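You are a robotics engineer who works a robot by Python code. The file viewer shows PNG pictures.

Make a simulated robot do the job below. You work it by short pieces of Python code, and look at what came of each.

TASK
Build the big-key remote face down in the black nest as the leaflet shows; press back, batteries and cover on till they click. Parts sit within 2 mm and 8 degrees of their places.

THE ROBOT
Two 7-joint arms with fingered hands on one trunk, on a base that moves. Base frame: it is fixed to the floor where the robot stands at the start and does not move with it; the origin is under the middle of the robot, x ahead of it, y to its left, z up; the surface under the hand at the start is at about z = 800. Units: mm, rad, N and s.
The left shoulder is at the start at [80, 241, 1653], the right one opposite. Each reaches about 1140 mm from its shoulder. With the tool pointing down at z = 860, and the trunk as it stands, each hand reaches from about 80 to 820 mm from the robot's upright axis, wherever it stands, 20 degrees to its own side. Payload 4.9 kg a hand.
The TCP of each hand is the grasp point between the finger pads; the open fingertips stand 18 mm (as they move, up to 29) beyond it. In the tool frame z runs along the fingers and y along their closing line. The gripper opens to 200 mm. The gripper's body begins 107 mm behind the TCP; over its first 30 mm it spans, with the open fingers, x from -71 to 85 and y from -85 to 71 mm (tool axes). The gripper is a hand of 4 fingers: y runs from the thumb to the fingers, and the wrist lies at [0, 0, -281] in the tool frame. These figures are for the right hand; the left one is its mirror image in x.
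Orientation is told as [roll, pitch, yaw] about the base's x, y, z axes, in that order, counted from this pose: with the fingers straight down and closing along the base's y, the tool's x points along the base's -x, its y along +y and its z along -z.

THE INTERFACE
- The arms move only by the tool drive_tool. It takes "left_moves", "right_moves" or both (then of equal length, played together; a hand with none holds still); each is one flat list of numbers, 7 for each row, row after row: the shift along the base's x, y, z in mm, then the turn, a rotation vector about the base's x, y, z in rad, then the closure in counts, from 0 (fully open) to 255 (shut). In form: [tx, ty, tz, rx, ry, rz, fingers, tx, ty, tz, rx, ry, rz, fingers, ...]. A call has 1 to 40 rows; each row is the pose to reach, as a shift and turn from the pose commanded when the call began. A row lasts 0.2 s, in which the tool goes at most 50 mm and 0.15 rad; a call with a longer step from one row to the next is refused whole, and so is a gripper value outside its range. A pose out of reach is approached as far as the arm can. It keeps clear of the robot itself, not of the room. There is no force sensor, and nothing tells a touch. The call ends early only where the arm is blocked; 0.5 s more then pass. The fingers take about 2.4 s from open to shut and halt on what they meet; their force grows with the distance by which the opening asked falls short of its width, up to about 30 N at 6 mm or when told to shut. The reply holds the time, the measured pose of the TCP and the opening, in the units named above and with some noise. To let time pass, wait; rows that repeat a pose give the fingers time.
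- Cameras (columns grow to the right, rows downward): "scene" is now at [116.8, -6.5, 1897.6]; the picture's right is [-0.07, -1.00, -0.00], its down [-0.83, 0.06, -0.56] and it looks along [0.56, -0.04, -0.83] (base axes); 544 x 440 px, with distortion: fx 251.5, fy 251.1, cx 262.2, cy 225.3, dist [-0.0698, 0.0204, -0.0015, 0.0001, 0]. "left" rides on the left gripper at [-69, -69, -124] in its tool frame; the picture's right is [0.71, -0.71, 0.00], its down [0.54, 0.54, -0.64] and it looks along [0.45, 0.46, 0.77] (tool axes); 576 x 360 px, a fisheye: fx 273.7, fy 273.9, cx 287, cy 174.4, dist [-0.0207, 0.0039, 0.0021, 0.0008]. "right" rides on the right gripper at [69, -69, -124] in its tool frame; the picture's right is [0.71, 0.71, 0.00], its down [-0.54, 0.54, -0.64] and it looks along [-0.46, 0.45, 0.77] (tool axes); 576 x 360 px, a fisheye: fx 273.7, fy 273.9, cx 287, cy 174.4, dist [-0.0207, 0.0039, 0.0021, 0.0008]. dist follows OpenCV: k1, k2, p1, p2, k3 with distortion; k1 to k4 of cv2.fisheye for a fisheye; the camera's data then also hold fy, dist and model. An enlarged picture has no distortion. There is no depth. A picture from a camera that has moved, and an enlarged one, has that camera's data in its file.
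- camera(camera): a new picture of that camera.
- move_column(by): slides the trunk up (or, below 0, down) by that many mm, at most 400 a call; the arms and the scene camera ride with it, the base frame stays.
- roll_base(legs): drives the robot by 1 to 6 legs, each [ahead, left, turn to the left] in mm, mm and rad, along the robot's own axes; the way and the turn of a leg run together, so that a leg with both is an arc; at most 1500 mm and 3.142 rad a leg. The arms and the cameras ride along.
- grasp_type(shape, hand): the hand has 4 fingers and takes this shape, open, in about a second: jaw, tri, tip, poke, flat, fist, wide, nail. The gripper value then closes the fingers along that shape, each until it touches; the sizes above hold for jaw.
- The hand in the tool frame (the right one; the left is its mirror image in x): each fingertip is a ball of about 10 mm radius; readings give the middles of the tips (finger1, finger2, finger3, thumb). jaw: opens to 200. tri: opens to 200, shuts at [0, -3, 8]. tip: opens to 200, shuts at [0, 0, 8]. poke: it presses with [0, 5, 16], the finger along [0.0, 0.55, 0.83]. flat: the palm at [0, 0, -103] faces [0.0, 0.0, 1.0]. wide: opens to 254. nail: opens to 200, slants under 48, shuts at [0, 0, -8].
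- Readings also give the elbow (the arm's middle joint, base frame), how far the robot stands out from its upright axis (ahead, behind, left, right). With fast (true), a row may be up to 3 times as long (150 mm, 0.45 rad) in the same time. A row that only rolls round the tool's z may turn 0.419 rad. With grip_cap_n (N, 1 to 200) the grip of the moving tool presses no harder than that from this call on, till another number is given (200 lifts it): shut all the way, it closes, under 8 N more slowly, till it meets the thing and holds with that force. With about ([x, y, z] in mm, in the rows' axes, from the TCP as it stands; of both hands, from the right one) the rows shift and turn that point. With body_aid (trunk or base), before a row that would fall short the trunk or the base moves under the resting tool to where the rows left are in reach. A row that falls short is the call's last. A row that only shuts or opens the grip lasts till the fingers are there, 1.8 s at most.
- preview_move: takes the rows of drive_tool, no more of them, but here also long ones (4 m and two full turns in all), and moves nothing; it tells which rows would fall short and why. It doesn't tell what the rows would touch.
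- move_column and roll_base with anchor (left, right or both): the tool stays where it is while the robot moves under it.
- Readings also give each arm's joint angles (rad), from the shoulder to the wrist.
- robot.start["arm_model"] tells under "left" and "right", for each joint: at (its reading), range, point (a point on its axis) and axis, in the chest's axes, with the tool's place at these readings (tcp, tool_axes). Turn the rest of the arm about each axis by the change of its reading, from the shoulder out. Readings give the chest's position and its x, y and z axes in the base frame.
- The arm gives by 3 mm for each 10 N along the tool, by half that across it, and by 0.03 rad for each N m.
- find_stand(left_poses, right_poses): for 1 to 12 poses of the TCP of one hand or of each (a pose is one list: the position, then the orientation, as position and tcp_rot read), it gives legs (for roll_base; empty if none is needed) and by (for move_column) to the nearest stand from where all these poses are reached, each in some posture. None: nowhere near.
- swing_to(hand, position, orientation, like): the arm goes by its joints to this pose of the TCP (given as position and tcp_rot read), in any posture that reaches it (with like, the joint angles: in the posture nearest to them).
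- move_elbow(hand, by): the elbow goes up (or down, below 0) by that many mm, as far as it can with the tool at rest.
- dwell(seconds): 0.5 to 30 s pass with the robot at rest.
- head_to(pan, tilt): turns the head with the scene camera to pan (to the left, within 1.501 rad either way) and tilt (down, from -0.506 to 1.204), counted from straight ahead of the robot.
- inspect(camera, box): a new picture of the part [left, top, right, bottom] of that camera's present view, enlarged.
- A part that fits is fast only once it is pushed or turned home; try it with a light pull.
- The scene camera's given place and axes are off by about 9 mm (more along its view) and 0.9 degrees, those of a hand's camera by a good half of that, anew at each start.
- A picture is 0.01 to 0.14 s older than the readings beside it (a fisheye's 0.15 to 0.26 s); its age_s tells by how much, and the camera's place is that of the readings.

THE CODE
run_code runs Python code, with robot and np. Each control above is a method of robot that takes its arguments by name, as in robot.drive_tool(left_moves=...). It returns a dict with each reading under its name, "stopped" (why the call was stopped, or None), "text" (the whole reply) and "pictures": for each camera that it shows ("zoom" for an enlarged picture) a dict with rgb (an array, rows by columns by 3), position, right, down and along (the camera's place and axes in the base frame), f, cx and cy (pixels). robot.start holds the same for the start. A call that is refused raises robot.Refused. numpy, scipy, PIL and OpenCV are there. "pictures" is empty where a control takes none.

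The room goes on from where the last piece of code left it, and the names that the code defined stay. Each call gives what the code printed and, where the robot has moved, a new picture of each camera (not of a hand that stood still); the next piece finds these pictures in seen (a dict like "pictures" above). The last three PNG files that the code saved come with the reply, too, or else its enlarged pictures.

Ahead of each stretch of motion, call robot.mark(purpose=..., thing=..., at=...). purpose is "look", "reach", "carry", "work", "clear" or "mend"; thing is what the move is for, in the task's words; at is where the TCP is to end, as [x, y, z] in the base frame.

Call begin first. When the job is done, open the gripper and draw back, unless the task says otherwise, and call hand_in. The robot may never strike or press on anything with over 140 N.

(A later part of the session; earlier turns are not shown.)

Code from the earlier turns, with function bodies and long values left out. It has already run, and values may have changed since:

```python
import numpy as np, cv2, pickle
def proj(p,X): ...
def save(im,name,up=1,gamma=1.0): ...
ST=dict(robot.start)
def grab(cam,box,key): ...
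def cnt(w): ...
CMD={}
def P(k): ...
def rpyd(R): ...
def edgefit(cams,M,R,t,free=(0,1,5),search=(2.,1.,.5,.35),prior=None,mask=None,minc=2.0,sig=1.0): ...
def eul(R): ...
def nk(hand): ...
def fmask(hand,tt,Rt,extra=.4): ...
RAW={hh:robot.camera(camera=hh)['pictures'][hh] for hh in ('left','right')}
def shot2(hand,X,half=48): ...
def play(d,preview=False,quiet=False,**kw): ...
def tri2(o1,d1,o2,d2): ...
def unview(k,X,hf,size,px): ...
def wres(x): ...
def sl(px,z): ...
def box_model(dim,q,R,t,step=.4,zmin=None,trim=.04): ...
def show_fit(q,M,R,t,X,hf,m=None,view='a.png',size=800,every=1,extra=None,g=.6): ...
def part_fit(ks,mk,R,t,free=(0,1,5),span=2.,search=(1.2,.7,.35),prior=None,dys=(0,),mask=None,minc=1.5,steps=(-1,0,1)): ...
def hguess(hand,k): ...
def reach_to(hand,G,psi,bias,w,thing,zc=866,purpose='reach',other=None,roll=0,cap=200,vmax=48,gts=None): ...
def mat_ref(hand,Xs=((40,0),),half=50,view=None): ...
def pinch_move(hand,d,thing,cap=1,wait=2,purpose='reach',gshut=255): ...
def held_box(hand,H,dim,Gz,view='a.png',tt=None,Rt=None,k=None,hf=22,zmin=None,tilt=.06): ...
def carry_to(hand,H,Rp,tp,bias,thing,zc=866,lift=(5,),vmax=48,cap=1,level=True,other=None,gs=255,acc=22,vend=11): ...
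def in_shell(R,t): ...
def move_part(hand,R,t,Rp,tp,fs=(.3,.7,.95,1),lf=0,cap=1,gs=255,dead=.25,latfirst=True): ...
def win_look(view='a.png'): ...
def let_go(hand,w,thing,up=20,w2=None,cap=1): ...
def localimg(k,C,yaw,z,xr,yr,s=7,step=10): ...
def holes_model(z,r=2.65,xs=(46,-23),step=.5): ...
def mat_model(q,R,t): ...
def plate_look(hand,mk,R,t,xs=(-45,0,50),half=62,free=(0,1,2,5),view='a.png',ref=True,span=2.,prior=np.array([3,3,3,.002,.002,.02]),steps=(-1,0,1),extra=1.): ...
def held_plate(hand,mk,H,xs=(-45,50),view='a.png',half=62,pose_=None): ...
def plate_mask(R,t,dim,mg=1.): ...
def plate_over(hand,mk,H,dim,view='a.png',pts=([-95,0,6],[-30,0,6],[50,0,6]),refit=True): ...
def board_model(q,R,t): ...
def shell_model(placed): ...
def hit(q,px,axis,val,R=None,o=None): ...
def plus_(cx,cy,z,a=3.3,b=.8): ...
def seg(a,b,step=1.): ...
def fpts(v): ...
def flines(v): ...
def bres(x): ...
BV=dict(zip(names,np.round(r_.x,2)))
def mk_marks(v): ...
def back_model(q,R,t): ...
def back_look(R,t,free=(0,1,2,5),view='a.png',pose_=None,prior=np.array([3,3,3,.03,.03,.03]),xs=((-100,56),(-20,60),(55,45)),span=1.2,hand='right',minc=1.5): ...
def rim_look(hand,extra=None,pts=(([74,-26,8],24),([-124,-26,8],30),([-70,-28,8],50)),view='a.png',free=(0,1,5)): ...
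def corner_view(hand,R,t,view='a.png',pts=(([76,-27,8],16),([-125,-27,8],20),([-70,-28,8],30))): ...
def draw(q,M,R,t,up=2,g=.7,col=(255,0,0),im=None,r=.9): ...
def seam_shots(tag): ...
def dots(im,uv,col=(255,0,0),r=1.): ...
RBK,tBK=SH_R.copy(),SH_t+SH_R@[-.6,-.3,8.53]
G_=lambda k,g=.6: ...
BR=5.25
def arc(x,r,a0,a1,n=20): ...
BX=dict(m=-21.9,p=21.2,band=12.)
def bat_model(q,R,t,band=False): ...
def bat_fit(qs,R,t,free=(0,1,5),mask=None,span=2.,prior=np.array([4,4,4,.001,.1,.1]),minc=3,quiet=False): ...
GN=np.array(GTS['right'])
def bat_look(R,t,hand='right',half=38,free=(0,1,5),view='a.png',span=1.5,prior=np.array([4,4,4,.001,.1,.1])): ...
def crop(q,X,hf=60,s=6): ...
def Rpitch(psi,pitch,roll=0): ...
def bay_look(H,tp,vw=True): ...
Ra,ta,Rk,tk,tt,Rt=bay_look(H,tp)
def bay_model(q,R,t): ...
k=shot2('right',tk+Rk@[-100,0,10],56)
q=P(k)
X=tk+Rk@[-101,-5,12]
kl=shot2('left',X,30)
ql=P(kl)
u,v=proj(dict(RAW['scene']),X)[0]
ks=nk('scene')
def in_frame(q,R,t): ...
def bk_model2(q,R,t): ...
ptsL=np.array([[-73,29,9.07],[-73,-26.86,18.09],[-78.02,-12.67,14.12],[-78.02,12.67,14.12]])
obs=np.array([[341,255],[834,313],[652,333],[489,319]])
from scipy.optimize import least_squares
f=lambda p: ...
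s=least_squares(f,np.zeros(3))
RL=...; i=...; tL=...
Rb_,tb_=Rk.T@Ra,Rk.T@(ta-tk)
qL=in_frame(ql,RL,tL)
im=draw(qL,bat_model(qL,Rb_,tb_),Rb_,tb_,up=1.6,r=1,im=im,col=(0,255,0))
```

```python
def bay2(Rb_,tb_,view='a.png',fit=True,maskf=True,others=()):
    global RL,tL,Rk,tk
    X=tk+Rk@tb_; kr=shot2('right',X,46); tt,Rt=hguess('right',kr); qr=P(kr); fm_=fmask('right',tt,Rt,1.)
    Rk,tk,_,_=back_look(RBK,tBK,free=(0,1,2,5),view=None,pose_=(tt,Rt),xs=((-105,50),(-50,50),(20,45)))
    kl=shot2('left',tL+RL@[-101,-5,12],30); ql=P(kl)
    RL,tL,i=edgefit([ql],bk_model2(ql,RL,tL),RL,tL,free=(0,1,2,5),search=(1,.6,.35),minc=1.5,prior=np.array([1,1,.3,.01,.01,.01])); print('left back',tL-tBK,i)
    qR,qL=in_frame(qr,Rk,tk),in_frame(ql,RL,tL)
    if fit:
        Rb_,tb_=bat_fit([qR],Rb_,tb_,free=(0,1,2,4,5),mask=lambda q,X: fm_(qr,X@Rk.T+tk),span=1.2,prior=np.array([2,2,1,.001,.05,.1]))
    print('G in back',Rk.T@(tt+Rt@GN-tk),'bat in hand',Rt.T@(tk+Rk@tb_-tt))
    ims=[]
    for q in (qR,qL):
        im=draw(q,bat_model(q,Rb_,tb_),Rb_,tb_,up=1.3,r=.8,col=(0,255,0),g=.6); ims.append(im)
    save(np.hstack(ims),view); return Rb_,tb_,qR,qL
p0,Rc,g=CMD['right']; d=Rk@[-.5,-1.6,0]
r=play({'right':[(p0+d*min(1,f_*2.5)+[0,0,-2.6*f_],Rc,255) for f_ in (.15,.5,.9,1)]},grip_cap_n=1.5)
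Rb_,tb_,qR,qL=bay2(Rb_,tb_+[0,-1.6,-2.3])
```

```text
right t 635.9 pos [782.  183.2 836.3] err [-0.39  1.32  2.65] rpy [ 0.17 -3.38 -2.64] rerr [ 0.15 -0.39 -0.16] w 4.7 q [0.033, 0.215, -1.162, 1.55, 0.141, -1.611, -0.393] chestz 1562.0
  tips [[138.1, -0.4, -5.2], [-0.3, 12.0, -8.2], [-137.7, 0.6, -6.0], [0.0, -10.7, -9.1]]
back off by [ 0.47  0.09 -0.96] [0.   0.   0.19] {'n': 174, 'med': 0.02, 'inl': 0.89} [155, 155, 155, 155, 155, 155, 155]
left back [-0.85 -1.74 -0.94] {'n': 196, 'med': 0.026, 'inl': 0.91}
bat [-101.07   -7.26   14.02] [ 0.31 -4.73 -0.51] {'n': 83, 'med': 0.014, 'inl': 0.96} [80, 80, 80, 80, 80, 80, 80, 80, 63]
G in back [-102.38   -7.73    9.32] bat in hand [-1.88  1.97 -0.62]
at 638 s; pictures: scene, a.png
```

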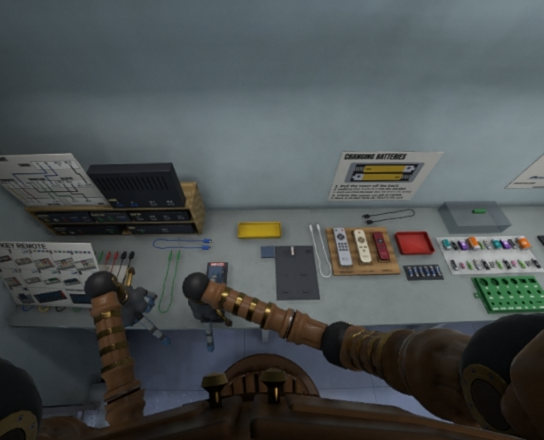

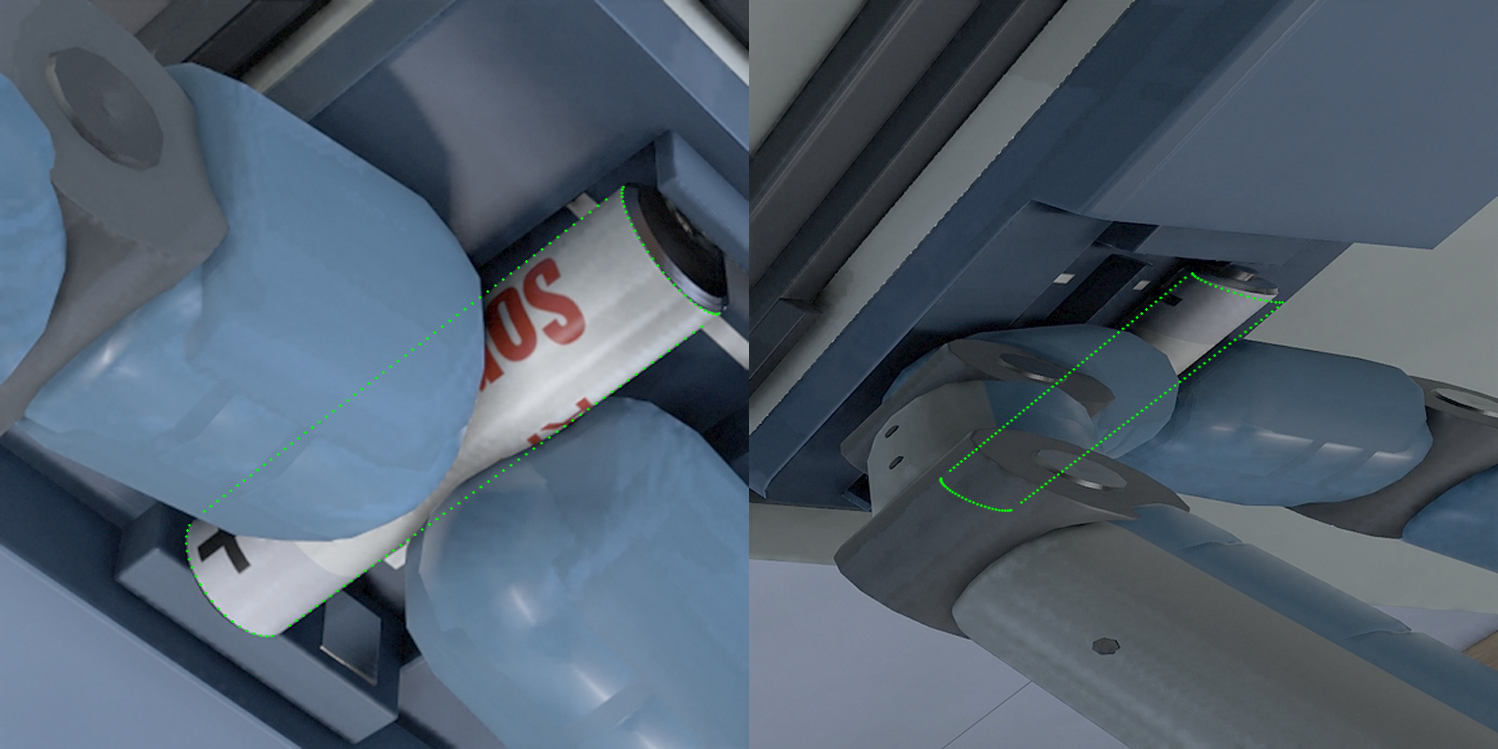

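```python
k1=shot2('right',tk+Rk@[-123,-6,12],12); k2=shot2('left',tL+RL@[-79,-6,14],7); k3=shot2('right',tk+Rk@[-79,-3,14],14)
up=lambda k,g=.45: cv2.resize(G_(k,g),(640,640),interpolation=cv2.INTER_CUBIC)
save(np.hstack([up(k1),up(k2)[::-1,::-1],up(k3)]),'a.png')
```

```text
at 642 s; pictures: a.png
```

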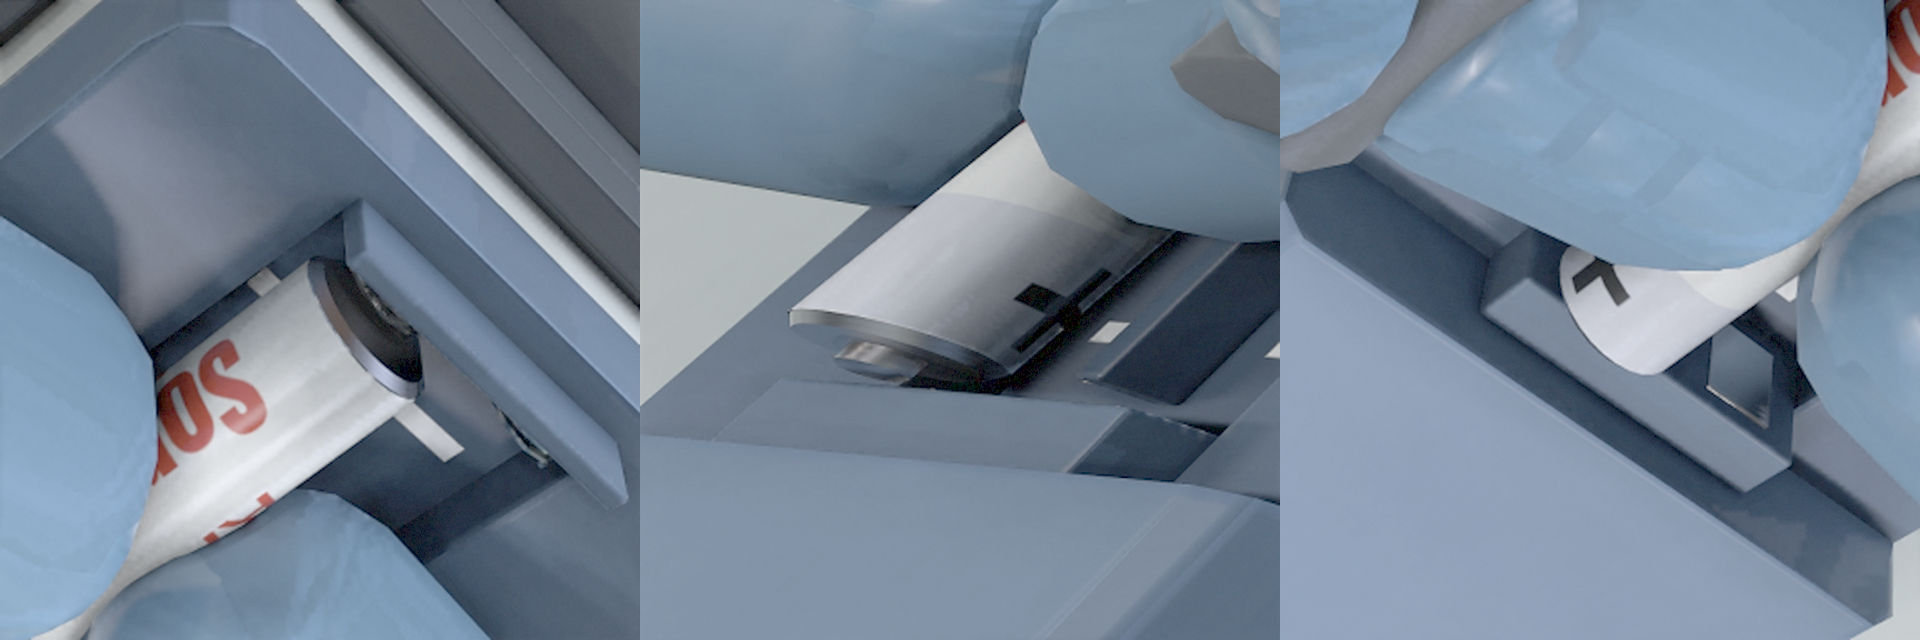

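```python
qL2=in_frame(P(k2),RL,tL)
def bm2(q,R,t,xa=-21,xb=19.5):
    o=R.T@(q['position']-t); ac=np.arctan2(o[2],o[1]); da=np.arccos(BR/np.hypot(o[1],o[2]))
    return np.vstack([seg([xa,BR*np.cos(a),BR*np.sin(a)],[xb,BR*np.cos(a),BR*np.sin(a)],.5) for a in (ac-da,ac+da)]+[arc(BX['p'],BR,ac-da*.92,ac+da*.7,30),arc(BX['band'],BR,ac-da*.5,ac+da*.3,20)])
def cost_fit(R,t):
    for it in range(3):
        R,t,i=edgefit([qL2],bm2(qL2,R,t,8),R,t,free=(0,1,2),search=(.9,.5,.3),minc=2,prior=np.array([2,.15,2,.001,.01,.01]))
    return R,t,i
Rc_,tc_,i=cost_fit(Rb_,tb_+[.6,0,0]); print(tc_,i)
im=draw(qL2,bm2(qL2,Rc_,tc_,8),Rc_,tc_,up=1.6,r=.9,col=(0,255,0),g=.45)
N=np.vstack([arc(22.25,1.9,0,6.28,30),arc(20.65,5.,0,6.28,50)]); im=draw(qL2,N,Rc_,tc_,up=1.6,r=.8,im=im,col=(255,255,0))
im=draw(qL2,seg([-78.02,-12.67,14.12],[-78.02,12.67,14.12],.5),np.eye(3),np.zeros(3),up=1.6,r=.8,im=im)
save(im[::-1,::-1],'a.png'); print('nub tip',tc_+Rc_@[22.25,0,0],'minus end',tc_+Rc_@[-22.25,0,0])
```

```text
[-100.92   -7.19   14.28] {'n': 43, 'med': 0.086, 'inl': 0.7}
nub tip [-78.75  -7.39  16.11] minus end [-123.1    -7.     12.44]
at 642 s; pictures: a.png
```

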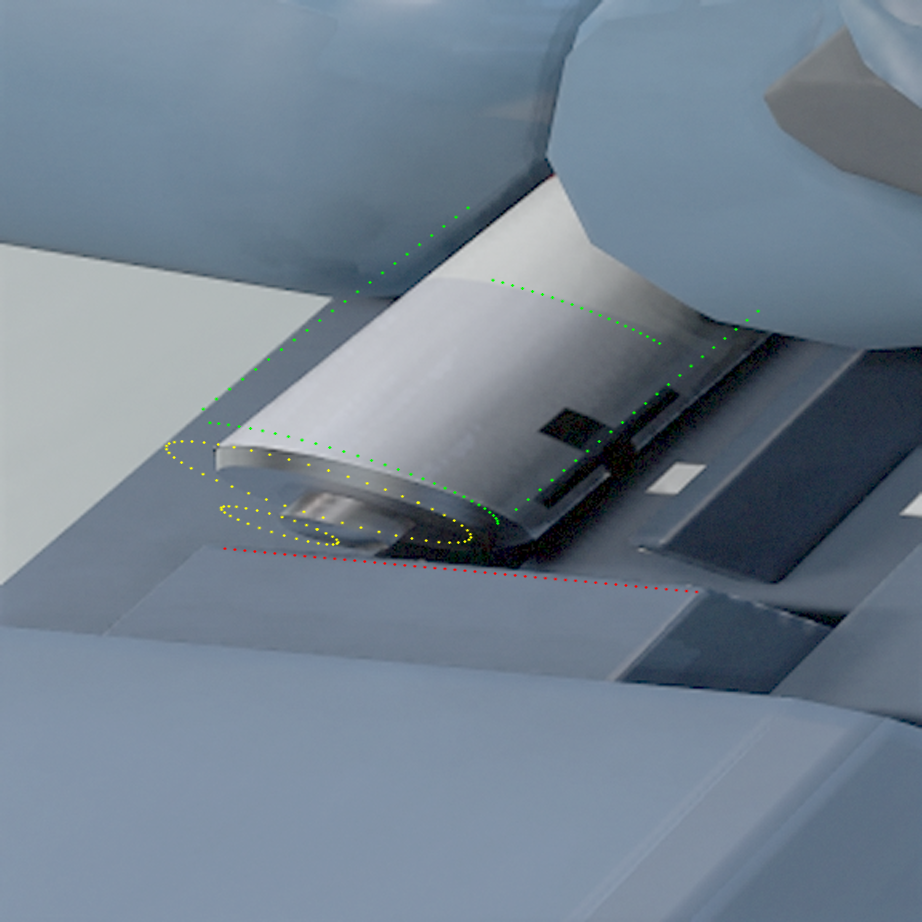

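```python
def joint_bat(qR,qL,Rb_,tb_,mR=None,xaL=8):
    res=[]
    los=tb_-qR['position']; los/=np.linalg.norm(los)
    MR=bat_model(qR,Rb_,tb_); ML=bm2(qL,Rb_,tb_,xaL); M=np.vstack([MR,ML]); nR=len(MR)
    for s_ in np.arange(-1.5,3.1,.5):
        R,t=Rb_,tb_+los*s_
        def mask(q,X):
            ok=np.zeros(len(X),bool)
            if q is qR: ok[:nR]=True; ok&=mR(X) if mR else True
            else: ok[nR:]=True
            return ok
        try:
            R,t,i=edgefit([qR,qL],M,R,t,free=(0,1,2,4,5),search=(.6,.4,.3),minc=2,mask=mask,prior=np.array([3,3,3,.001,.1,.1]))
            if np.isfinite(i['inl']): res.append((i['n']*i['inl'],R,t,i))
        except Exception as e: print(e)
    res.sort(key=lambda x:-x[0]); _,R,t,i=res[0]; print(t,eul(R),i,[round(r_[0]) for r_ in res]); return R,t
kr=shot2('right',tk+Rk@tb_,46); tt,Rt=hguess('right',kr); qr=P(kr); fm_=fmask('right',tt,Rt,1.)
Rk,tk,_,_=back_look(RBK,tBK,free=(0,1,2,5),view=None,pose_=(tt,Rt),xs=((-105,50),(-50,50),(20,45)))
qR=in_frame(qr,Rk,tk)
Rc_,tc_=joint_bat(qR,qL2,Rb_,tb_,lambda X: fm_(qr,X@Rk.T+tk))
im=draw(qL2,bm2(qL2,Rc_,tc_,8),Rc_,tc_,up=1.3,r=.9,col=(0,255,0),g=.45); im=draw(qL2,N,Rc_,tc_,up=1.3,r=.8,im=im,col=(255,255,0))
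im2=draw(qR,bat_model(qR,Rc_,tc_),Rc_,tc_,up=1.3,r=.9,col=(0,255,0),g=.6)
save(np.hstack([im[::-1,::-1],im2]),'a.png'); print('nub tip',tc_+Rc_@[22.25,0,0],'minus end',tc_+Rc_@[-22.25,0,0],'G',Rk.T@(tt+Rt@GN-tk))
```

```text
back off by [ 0.49  0.01 -1.04] [0.   0.   0.18] {'n': 177, 'med': 0.022, 'inl': 0.88} [156, 156, 156, 156, 156, 154, 154]
[-100.63   -6.77   13.18] [ 0.31 -4.41 -0.28] {'n': 144, 'med': 0.049, 'inl': 0.88} [127, 127, 127, 113, 113, 112, 100, 86, 85, 81]
nub tip [-78.45  -6.88  14.89] minus end [-122.82   -6.67   11.47] G [-102.4    -7.65    9.42]
at 645 s; pictures: a.png
```

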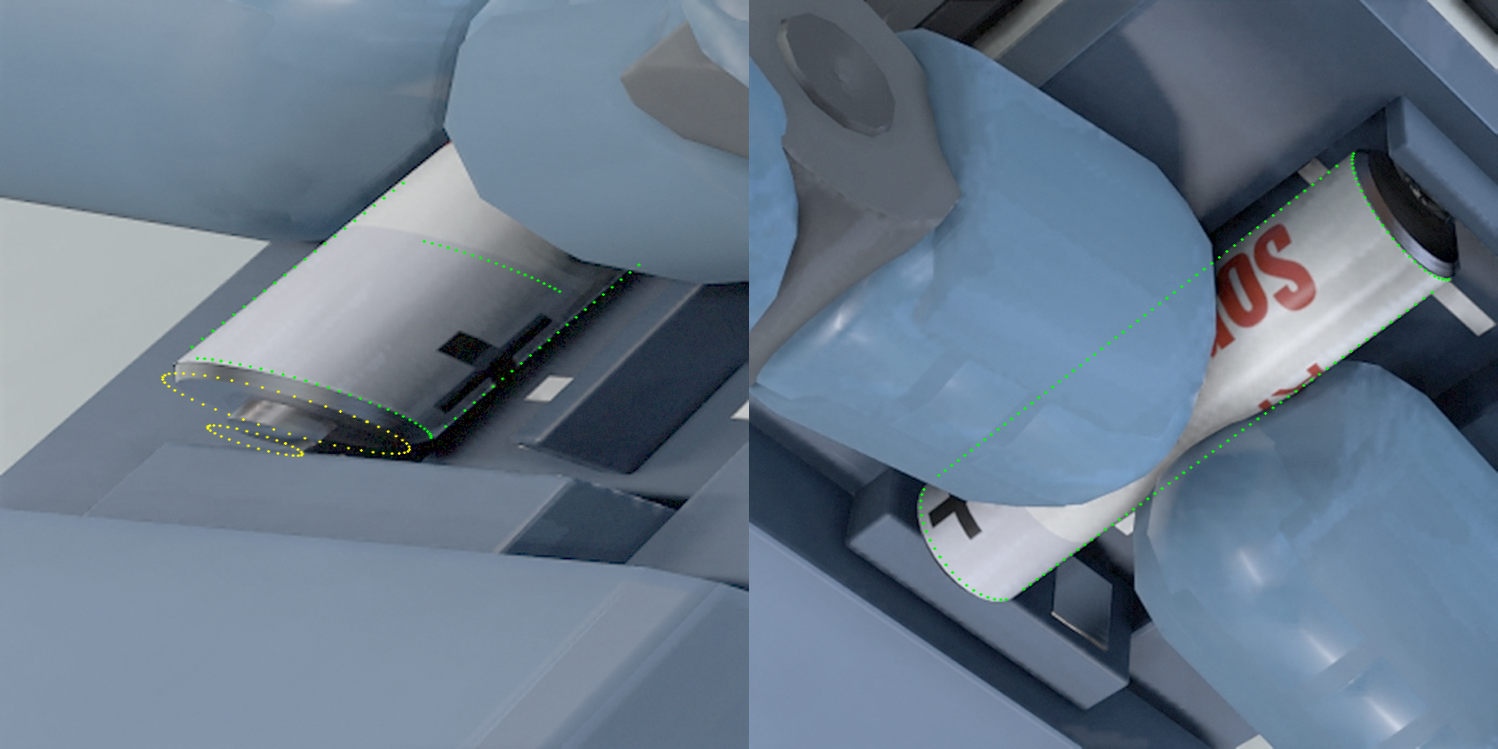

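```python
BX.update(m=-20.8,p=20.5,band=12.1); tc_=tc_-Rc_@[.65,0,0]
p0,Rc,g=CMD['right']
robot.mark(purpose='clear',thing='first battery',at=[float(v) for v in p0+[0,0,10]])
play({'right':[(p0+[0,0,1.2],Rc,255),(p0+[0,0,1.2],Rc,cnt(13))]},grip_cap_n=1.5,quiet=True)
r=play({'right':[(p0+[0,0,z_],Rc,cnt(13)) for z_ in (2.5,6,10,12,12.5)]},grip_cap_n=200)
def bay3(Rb_,tb_,view='a.png',xaL=-19):
    global RL,tL,Rk,tk
    kr=shot2('right',tk+Rk@tb_,46); tt,Rt=hguess('right',kr); qr=P(kr); fm_=fmask('right',tt,Rt,1.)
    Rk,tk,_,_=back_look(RBK,tBK,free=(0,1,2,5),view=None,pose_=(tt,Rt),xs=((-105,50),(-50,50),(20,45)))
    kl=shot2('left',tL+RL@[-101,-5,12],30); ql=P(kl)
    RL,tL,i=edgefit([ql],bk_model2(ql,RL,tL),RL,tL,free=(0,1,2,5),search=(1,.6,.35),minc=1.5,prior=np.array([1,1,.3,.01,.01,.01])); print('left back',tL-tBK,i)
    qR,qL=in_frame(qr,Rk,tk),in_frame(ql,RL,tL); mR=lambda X: fm_(qr,X@Rk.T+tk)
    R0_,t0_=Rb_,tb_
    try:
        Rb_,tb_=bat_fit([qR],Rb_,tb_,free=(0,1,2,4,5),mask=lambda q,X: mR(X),span=1.2,prior=np.array([2,2,1,.001,.05,.1]))
        Rb_,tb_=joint_bat(qR,qL,Rb_,tb_,mR,xaL)
    except Exception as e: print('fit failed',e)
    Gb=Rk.T@(tt+Rt@GN-tk); print('G in back',Gb)
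    ims=[draw(qR,bat_model(qR,Rb_,tb_),Rb_,tb_,up=1.3,r=.8,col=(0,255,0),g=.6),draw(qL,bm2(qL,Rb_,tb_,xaL),Rb_,tb_,up=1.3,r=.8,col=(0,255,0),g=.5)[::-1,::-1]]
    save(np.hstack(ims),view); return Rb_,tb_,Gb,tt,Rt
Rb_,tb_,Gb,tt,Rt=bay3(np.eye(3),np.array([-101.2,-6.96,9.3]))
```

```text
right t 648.8 pos [780.8 183.7 845.4] err [-1.59  1.82 -0.75] rpy [-0.06 -3.15 -2.64] rerr [-0.06 -0.15 -0.17] w 13.0 q [0.035, 0.213, -1.159, 1.578, 0.143, -1.639, -0.394] chestz 1562.0
  tips [[142.1, -0.3, -9.0], [0.5, 15.4, -7.9], [-144.6, -0.5, -11.4], [0.0, -16.4, -7.7]]
back off by [0.14 0.07 0.06] [ 0.    0.   -0.04] {'n': 272, 'med': 0.04, 'inl': 0.85} [231, 231, 231, 231, 231, 231, 231]
left back [-0.78 -1.75 -0.91] {'n': 206, 'med': 0.031, 'inl': 0.91}
bat [-101.42   -7.05   13.38] [-0.04 -4.97 -0.5 ] {'n': 115, 'med': 0.017, 'inl': 0.9} [104, 100, 99, 97, 90, 73, 66, 64, 62]
[-101.29   -6.86   13.06] [-0.04 -4.6  -0.27] {'n': 205, 'med': 0.041, 'inl': 0.85} [174, 174, 173, 151, 134, 132, 131, 131, 129, 127]
G in back [-102.76   -8.47   19.66]
at 649 s; pictures: scene, right, a.png
```

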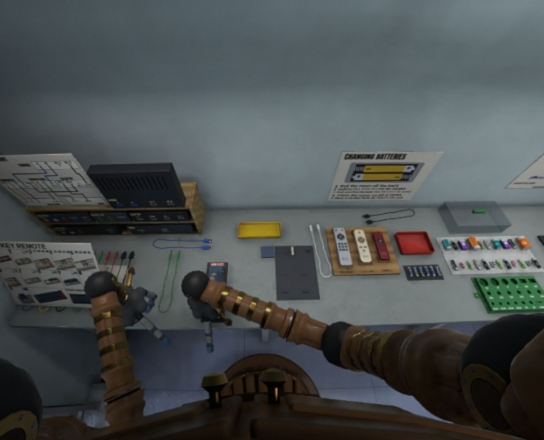

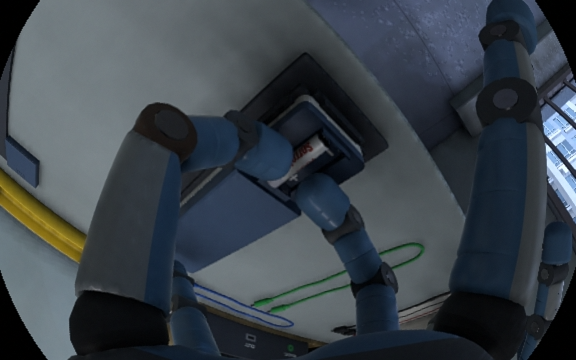

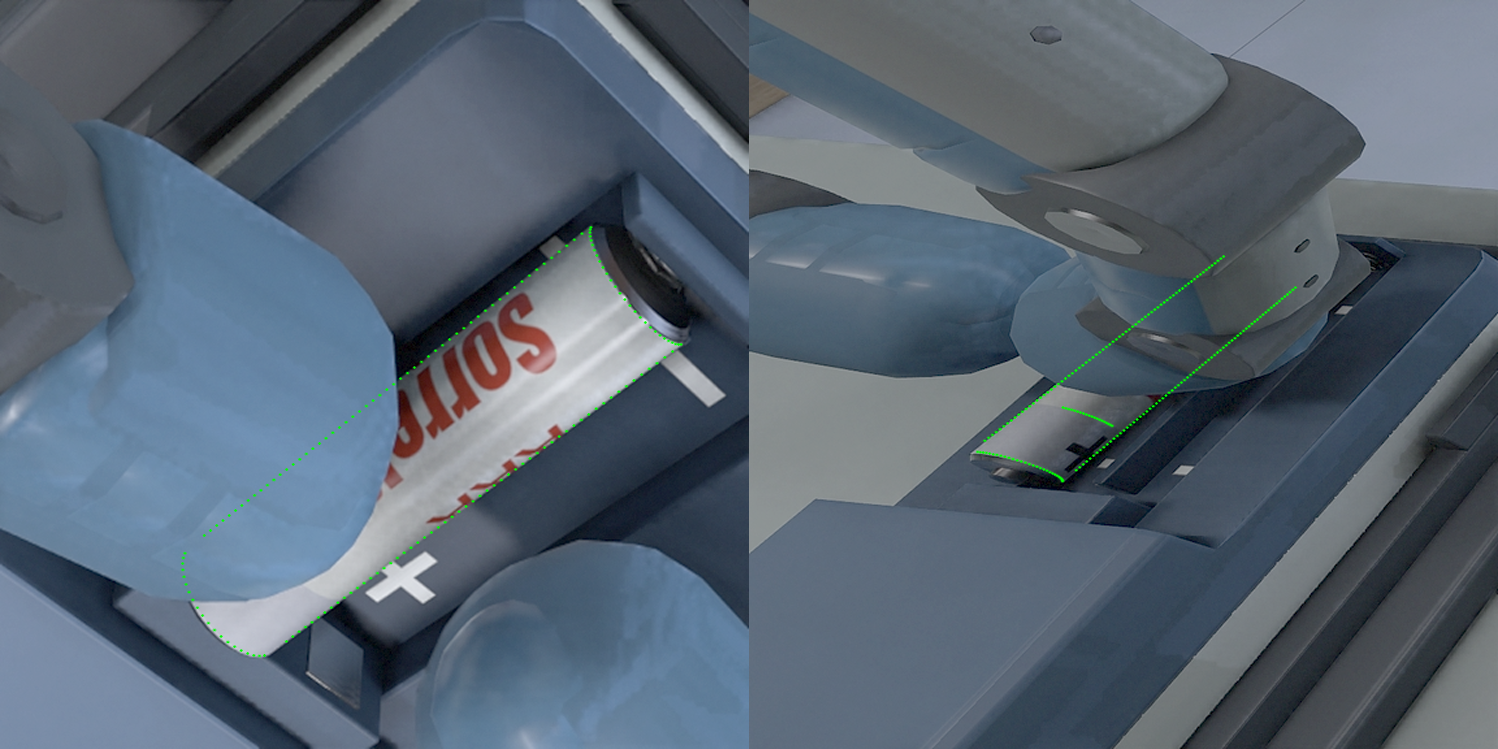

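```python
p0,Rc,g=CMD['right']; Rh=Rpitch(-2.47,-5)
d=Rk@(np.array([-99.5,-6.9,21.5])-Gb); p1=p0+d+(Rc@GN-Rh@GN); PUP=p1.copy()
robot.mark(purpose='work',thing='first battery',at=[float(v) for v in p1+[0,0,-11]])
r=play({'right':[(p0+(p1-p0)*.6,Rh,g),(p1,Rh,g),(p1,Rh,255)]},grip_cap_n=3)
k=shot2('right',tk,46); tt,Rt=hguess('right',k)
Rk,tk,_,_=back_look(RBK,tBK,free=(0,1,2,5),view=None,pose_=(tt,Rt),xs=((-105,50),(-50,50),(20,45))); Gb=Rk.T@(tt+Rt@GN-tk); print(Gb)
```

```text
right t 650.6 pos [782.9 184.4 848. ] err [-2.7   1.14  0.03] rpy [-0.23 -4.87 -2.58] rerr [-0.22  0.14 -0.13] w 0.1 q [0.031, 0.211, -1.166, 1.585, 0.113, -1.635, -0.384] chestz 1562.0
  tips [[142.1, -0.3, -9.0], [0.9, 7.5, -8.9], [-139.8, -1.1, -8.1], [0.0, -7.2, -7.8]]
back off by [ 0.19 -0.44 -0.16] [0.   0.   0.02] {'n': 191, 'med': 0.019, 'inl': 0.98} [187, 186, 186, 186, 186, 186, 186]
[-99.68  -6.36  22.  ]
at 651 s; pictures: scene, right, 1996_zoom.png, 1997_zoom.png, 1998_zoom.png
```

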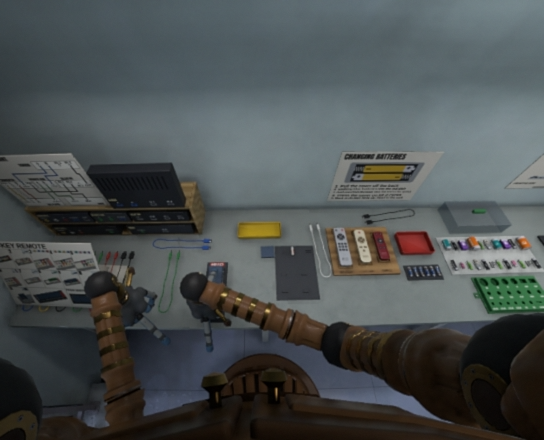

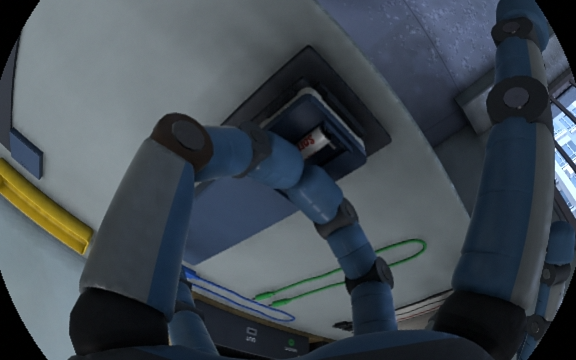

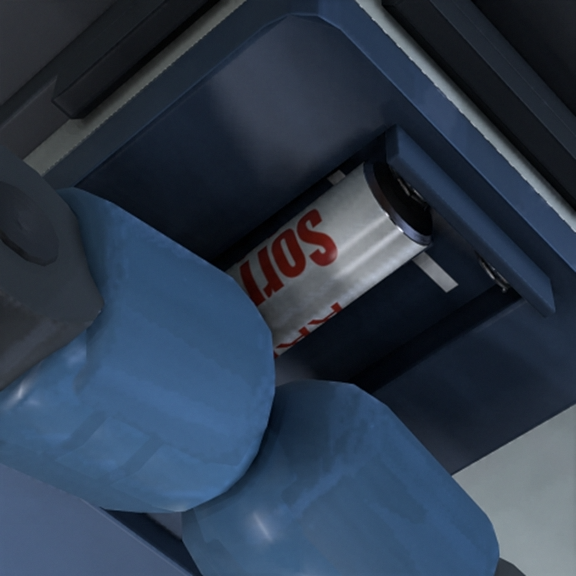

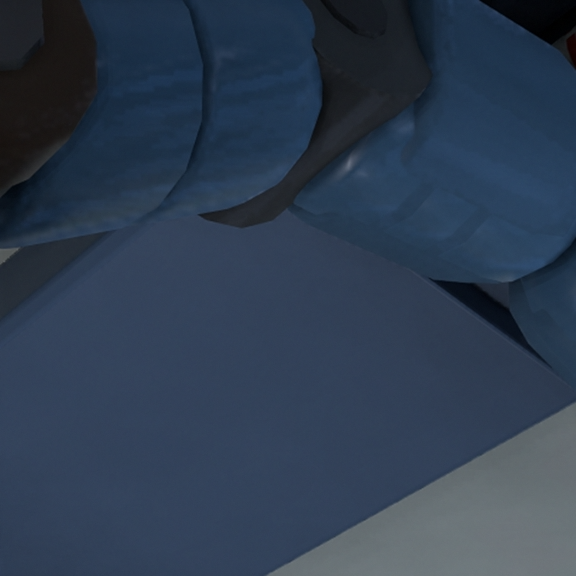

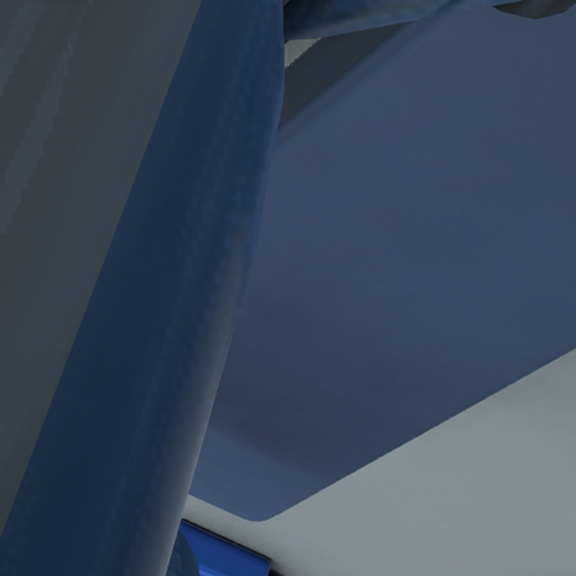

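```python
p1,Rh,g=CMD['right']
r=play({'right':[(p1+[0,-.5,-z_],Rh,255) for z_ in (2.5,5,7.5,10,12.5,14,14)]},grip_cap_n=3)
Rb_,tb_,Gb,tt,Rt=bay3(np.eye(3),np.array([-101.2,-6.96,9.3]),xaL=10)
```

```text
right t 652.1 pos [785.  183.6 837.6] err [-0.6   0.84  3.63] rpy [ 0.   -4.81 -2.64] rerr [ 0.01  0.19 -0.17] w 0.1 q [0.03, 0.209, -1.164, 1.559, 0.113, -1.607, -0.386] chestz 1564.1
  tips [[131.4, 0.2, -1.8], [0.0, 8.9, -7.5], [-130.3, -0.3, -1.6], [-0.4, -7.0, -9.4]]
back off by [ 0.08 -0.71 -0.5 ] [0.   0.   0.09] {'n': 169, 'med': 0.016, 'inl': 0.99} [167, 167, 167, 167, 167, 167, 136]
left back [-0.97 -2.26 -1.32] {'n': 193, 'med': 0.033, 'inl': 0.89}
bat [-100.47   -5.55    5.2 ] [-0.01 -1.09 -0.22] {'n': 69, 'med': 0.017, 'inl': 0.96} [66, 66, 64, 64, 57, 51, 50, 49, 27]
[-100.74   -5.79    5.56] [-0.01 -0.62 -0.04] {'n': 108, 'med': 0.021, 'inl': 0.9} [97, 95, 93, 89, 85, 84, 83, 83, 78, 77]
G in back [-99.25  -6.2   10.04]
at 655 s; pictures: scene, right, a.png
```

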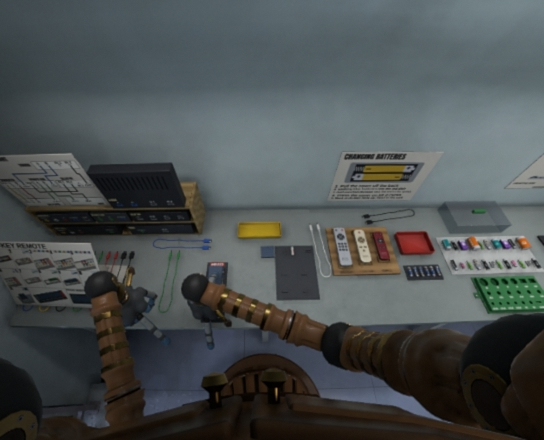

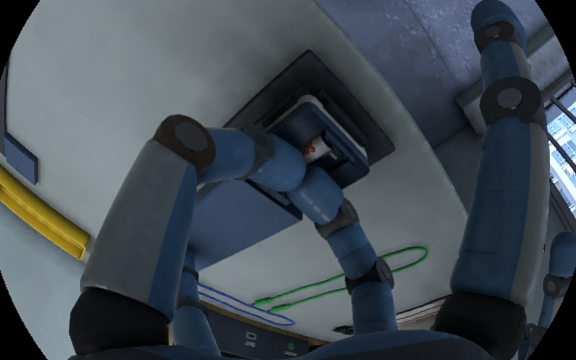

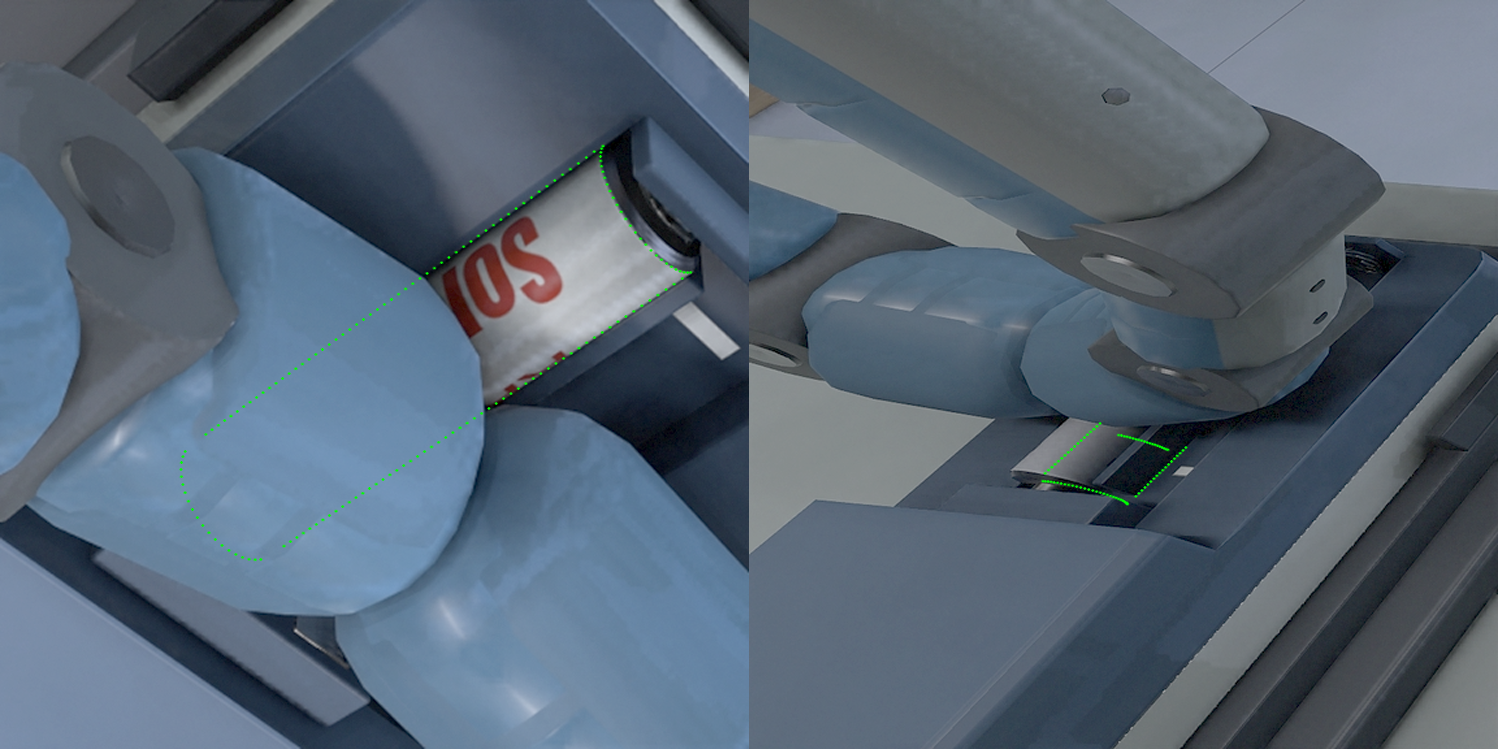

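```python
def vis_wall(q,X,yc):
    o=q['position']; ok=np.ones(len(X),bool); s=np.sign(o[1]-yc)
    yw=(-12.67 if yc<0 else .85) if s<0 else (-.85 if yc<0 else 12.67)
    f=(yw-o[1])/(X[:,1]-o[1]); zz_=o[2]+f*(X[:,2]-o[2]); return (zz_>9.5)|(f>1)
def bay4(Rb_,tb_,view='a.png',xaL=8,zs=(-3,-2,-1,0,1,2,3),free=(0,1,2,4,5),prior=np.array([2,1,3,.001,.05,.02])):
    global RL,tL,Rk,tk
    kr=shot2('right',tk+Rk@tb_,46); tt,Rt=hguess('right',kr); qr=P(kr); fm_=fmask('right',tt,Rt,1.)
    Rk,tk,_,_=back_look(RBK,tBK,free=(0,1,2,5),view=None,pose_=(tt,Rt),xs=((-105,50),(-50,50),(20,45)))
    kl=shot2('left',tL+RL@[-101,-5,12],30); ql=P(kl)
    RL,tL,i=edgefit([ql],bk_model2(ql,RL,tL),RL,tL,free=(0,1,2,5),search=(1,.6,.35),minc=1.5,prior=np.array([1,1,.3,.01,.01,.01])); print('left back',tL-tBK,i)
    qR,qL=in_frame(qr,Rk,tk),in_frame(ql,RL,tL); MR=bat_model(qR,Rb_,tb_); ML=bm2(qL,Rb_,tb_,xaL); M=np.vstack([MR,ML]); nR=len(MR); res=[]; yc=tb_[1]
    def mask(q,X):
        ok=np.zeros(len(X),bool)
        if q is qR: ok[:nR]=True; ok&=fm_(qr,X@Rk.T+tk)
        else: ok[nR:]=True; ok&=fm_(ql,X@Rk.T+tk)
        return ok&vis_wall(q,X,yc)
    for z_ in zs:
      for x_ in (-.7,0,.7):
        try:
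            R,t,i=edgefit([qR,qL],M,Rb_,tb_+[x_,0,z_],free=free,search=(.8,.5,.3),minc=2,mask=mask,prior=prior)
            if np.isfinite(i['inl']): res.append((i['n']*i['inl'],R,t,i))
        except Exception as e: pass
    res.sort(key=lambda x:-x[0]); _,R,t,i=res[0]; print('battery',t,eul(R),i,[(round(r_[0]),round(r_[2][2],1)) for r_ in res[:6]])
    Gb=Rk.T@(tt+Rt@GN-tk); print('G in back',Gb); X=M[:,:3]@R.T+t
    ims=[draw(qR,M[mask(qR,X)],R,t,up=1.3,r=.8,col=(0,255,0),g=.6),draw(qL,M[mask(qL,X)],R,t,up=1.3,r=.8,col=(0,255,0),g=.5)[::-1,::-1]]
    save(np.hstack(ims),view); return R,t,Gb,tt,Rt
Rb_,tb_,Gb,tt,Rt=bay4(np.eye(3),np.array([-101.2,-6.8,9.]))
```

```text
back off by [ 0.35 -0.76 -2.31] [0.   0.   0.03] {'n': 173, 'med': 0.022, 'inl': 0.97} [168, 168, 167, 167, 138, 56, 56]
left back [-1.02 -2.55 -1.47] {'n': 196, 'med': 0.03, 'inl': 0.89}
battery [-101.28   -6.67    8.47] [ 0.   -1.5  -0.66] {'n': 90, 'med': 0.043, 'inl': 0.89} [(80, np.float64(8.5)), (79, np.float64(8.4)), (79, np.float64(8.4)), (67, np.float64(8.1)), (66, np.float64(8.1)), (65, np.float64(8.1))]
G in back [-99.52  -6.25  11.82]
at 661 s; pictures: a.png
```

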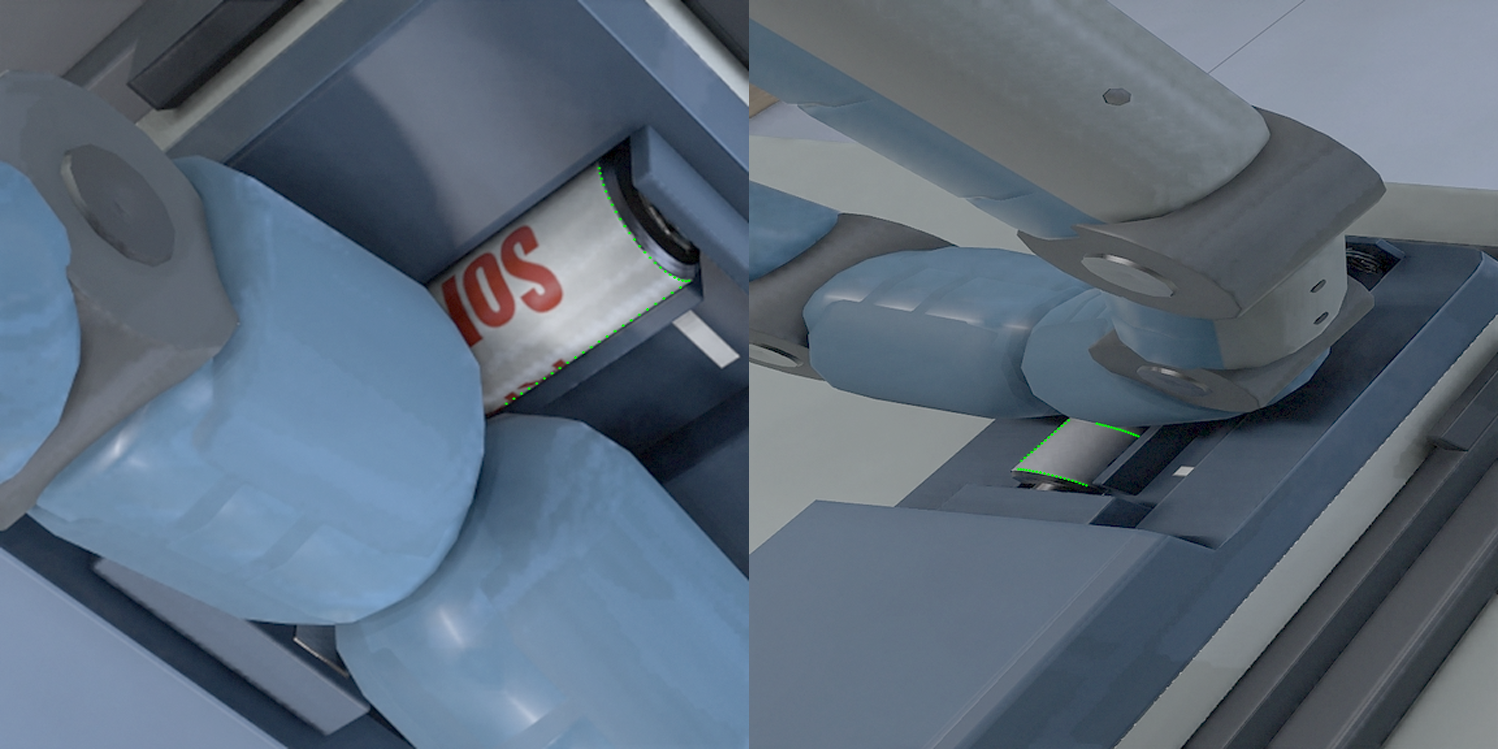

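```python
p1,Rh,g=CMD['right']
robot.mark(purpose='work',thing='first battery',at=[float(v) for v in p1+[0,0,-4]])
r=play({'right':[(p1+[0,0,-z_],Rh,255) for z_ in (2,4,4)]},grip_cap_n=3)
robot.mark(purpose='clear',thing='first battery',at=[float(v) for v in p1+[0,0,22]])
r=play({'right':[(p1+[0,0,z_],Rh,c_) for z_,c_ in ((0,255),(6,255),(13,cnt(14)),(19,cnt(14)),(22,cnt(14)))]},grip_cap_n=3)
Rb_,tb_,Gb,tt,Rt=bay4(np.eye(3),np.array([-101.2,-6.9,9.2]),xaL=-5)
```

```text
right t 661.8 pos [785.1 186.2 836.3] err [-0.5   3.44  6.33] rpy [ 0.   -4.93 -2.64] rerr [ 0.    0.07 -0.17] w 0.1 q [0.024, 0.213, -1.162, 1.552, 0.115, -1.602, -0.384] chestz 1565.0
  tips [[131.4, 0.2, -1.8], [0.9, 8.4, -8.5], [-131.4, 0.5, -1.6], [0.2, -7.5, -9.2]]
right t 663.6 pos [782.5 184.6 856.2] err [-3.1   1.84  0.23] rpy [-0.06 -4.81 -2.64] rerr [-0.05  0.19 -0.17] w 13.6 q [0.031, 0.208, -1.159, 1.606, 0.108, -1.655, -0.389] chestz 1563.4
  tips [[146.4, 0.0, -13.3], [0.5, 15.4, -7.6], [-142.4, 0.2, -9.8], [-0.2, -17.5, -8.2]]
back off by [ 0.   -0.56  0.01] [ 0.    0.   -0.05] {'n': 281, 'med': 0.027, 'inl': 0.85} [239, 238, 238, 236, 236, 236, 235]
left back [-0.98 -2.56 -1.36] {'n': 221, 'med': 0.035, 'inl': 0.84}
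battery [-101.09   -7.02   12.54] [-0.    0.31 -0.1 ] {'n': 157, 'med': 0.053, 'inl': 0.79} [(124, np.float64(12.5)), (121, np.float64(12.5)), (118, np.float64(12.5)), (110, np.float64(8.6)), (110, np.float64(8.6)), (110, np.float64(8.6))]
G in back [-100.12   -6.96   29.98]
at 664 s; pictures: scene, right, a.png
```

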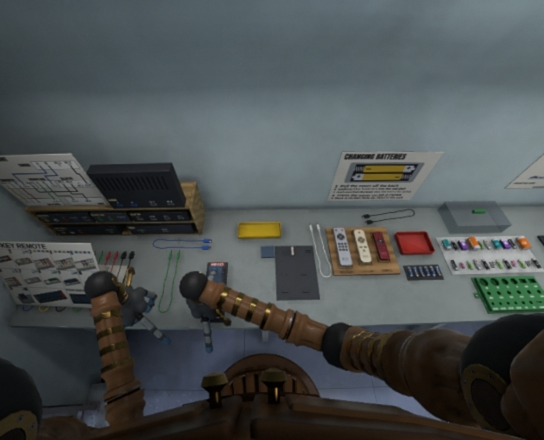

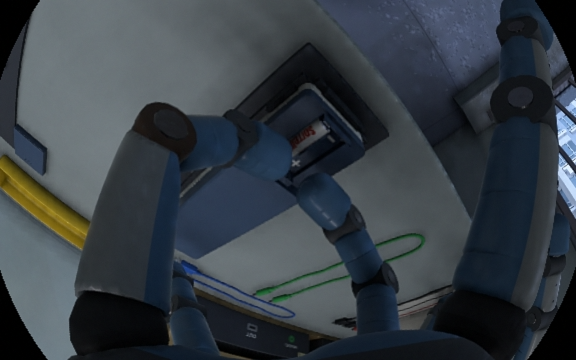

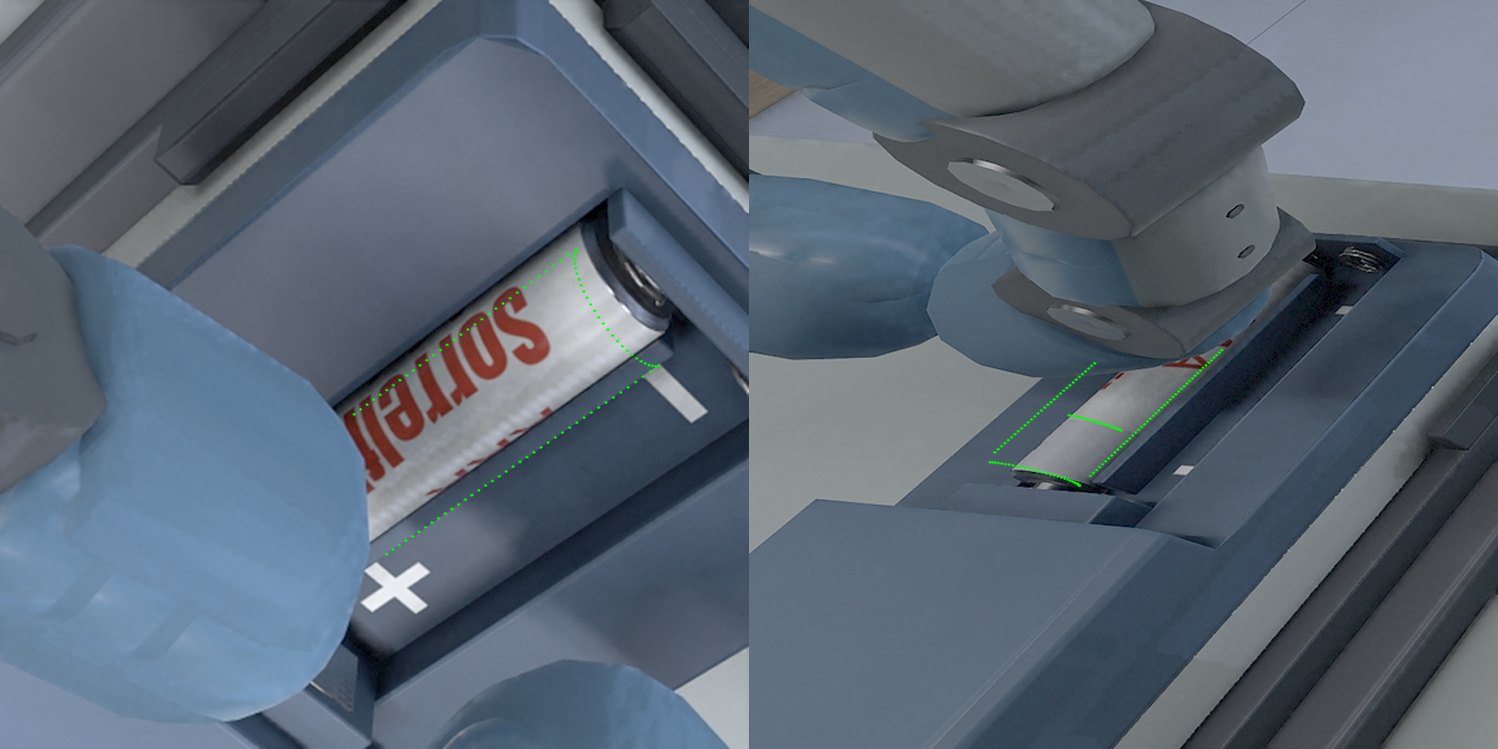

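```python
Rb_,tb_,Gb,tt,Rt=bay4(np.eye(3),np.array([-101.2,-6.9,8.7]),xaL=-5,zs=(-.5,0,.5)); B1=(Rb_.copy(),tb_.copy()); print(Rk.T@(tt-tk))
```

```text
back off by [ 0.   -0.56  0.  ] [ 0.    0.   -0.05] {'n': 280, 'med': 0.028, 'inl': 0.85} [238, 238, 238, 237, 237, 235, 235]
left back [-0.97 -2.5  -1.31] {'n': 221, 'med': 0.036, 'inl': 0.83}
battery [-101.31   -6.73    8.63] [ 0.01 -1.26 -0.53] {'n': 131, 'med': 0.052, 'inl': 0.85} [(111, np.float64(8.6)), (111, np.float64(8.6)), (110, np.float64(8.6)), (110, np.float64(8.6)), (110, np.float64(8.6)), (110, np.float64(8.6))]
G in back [-100.13   -6.96   29.98]
[-100.75   -8.46   33.94]
at 664 s; pictures: a.png
```

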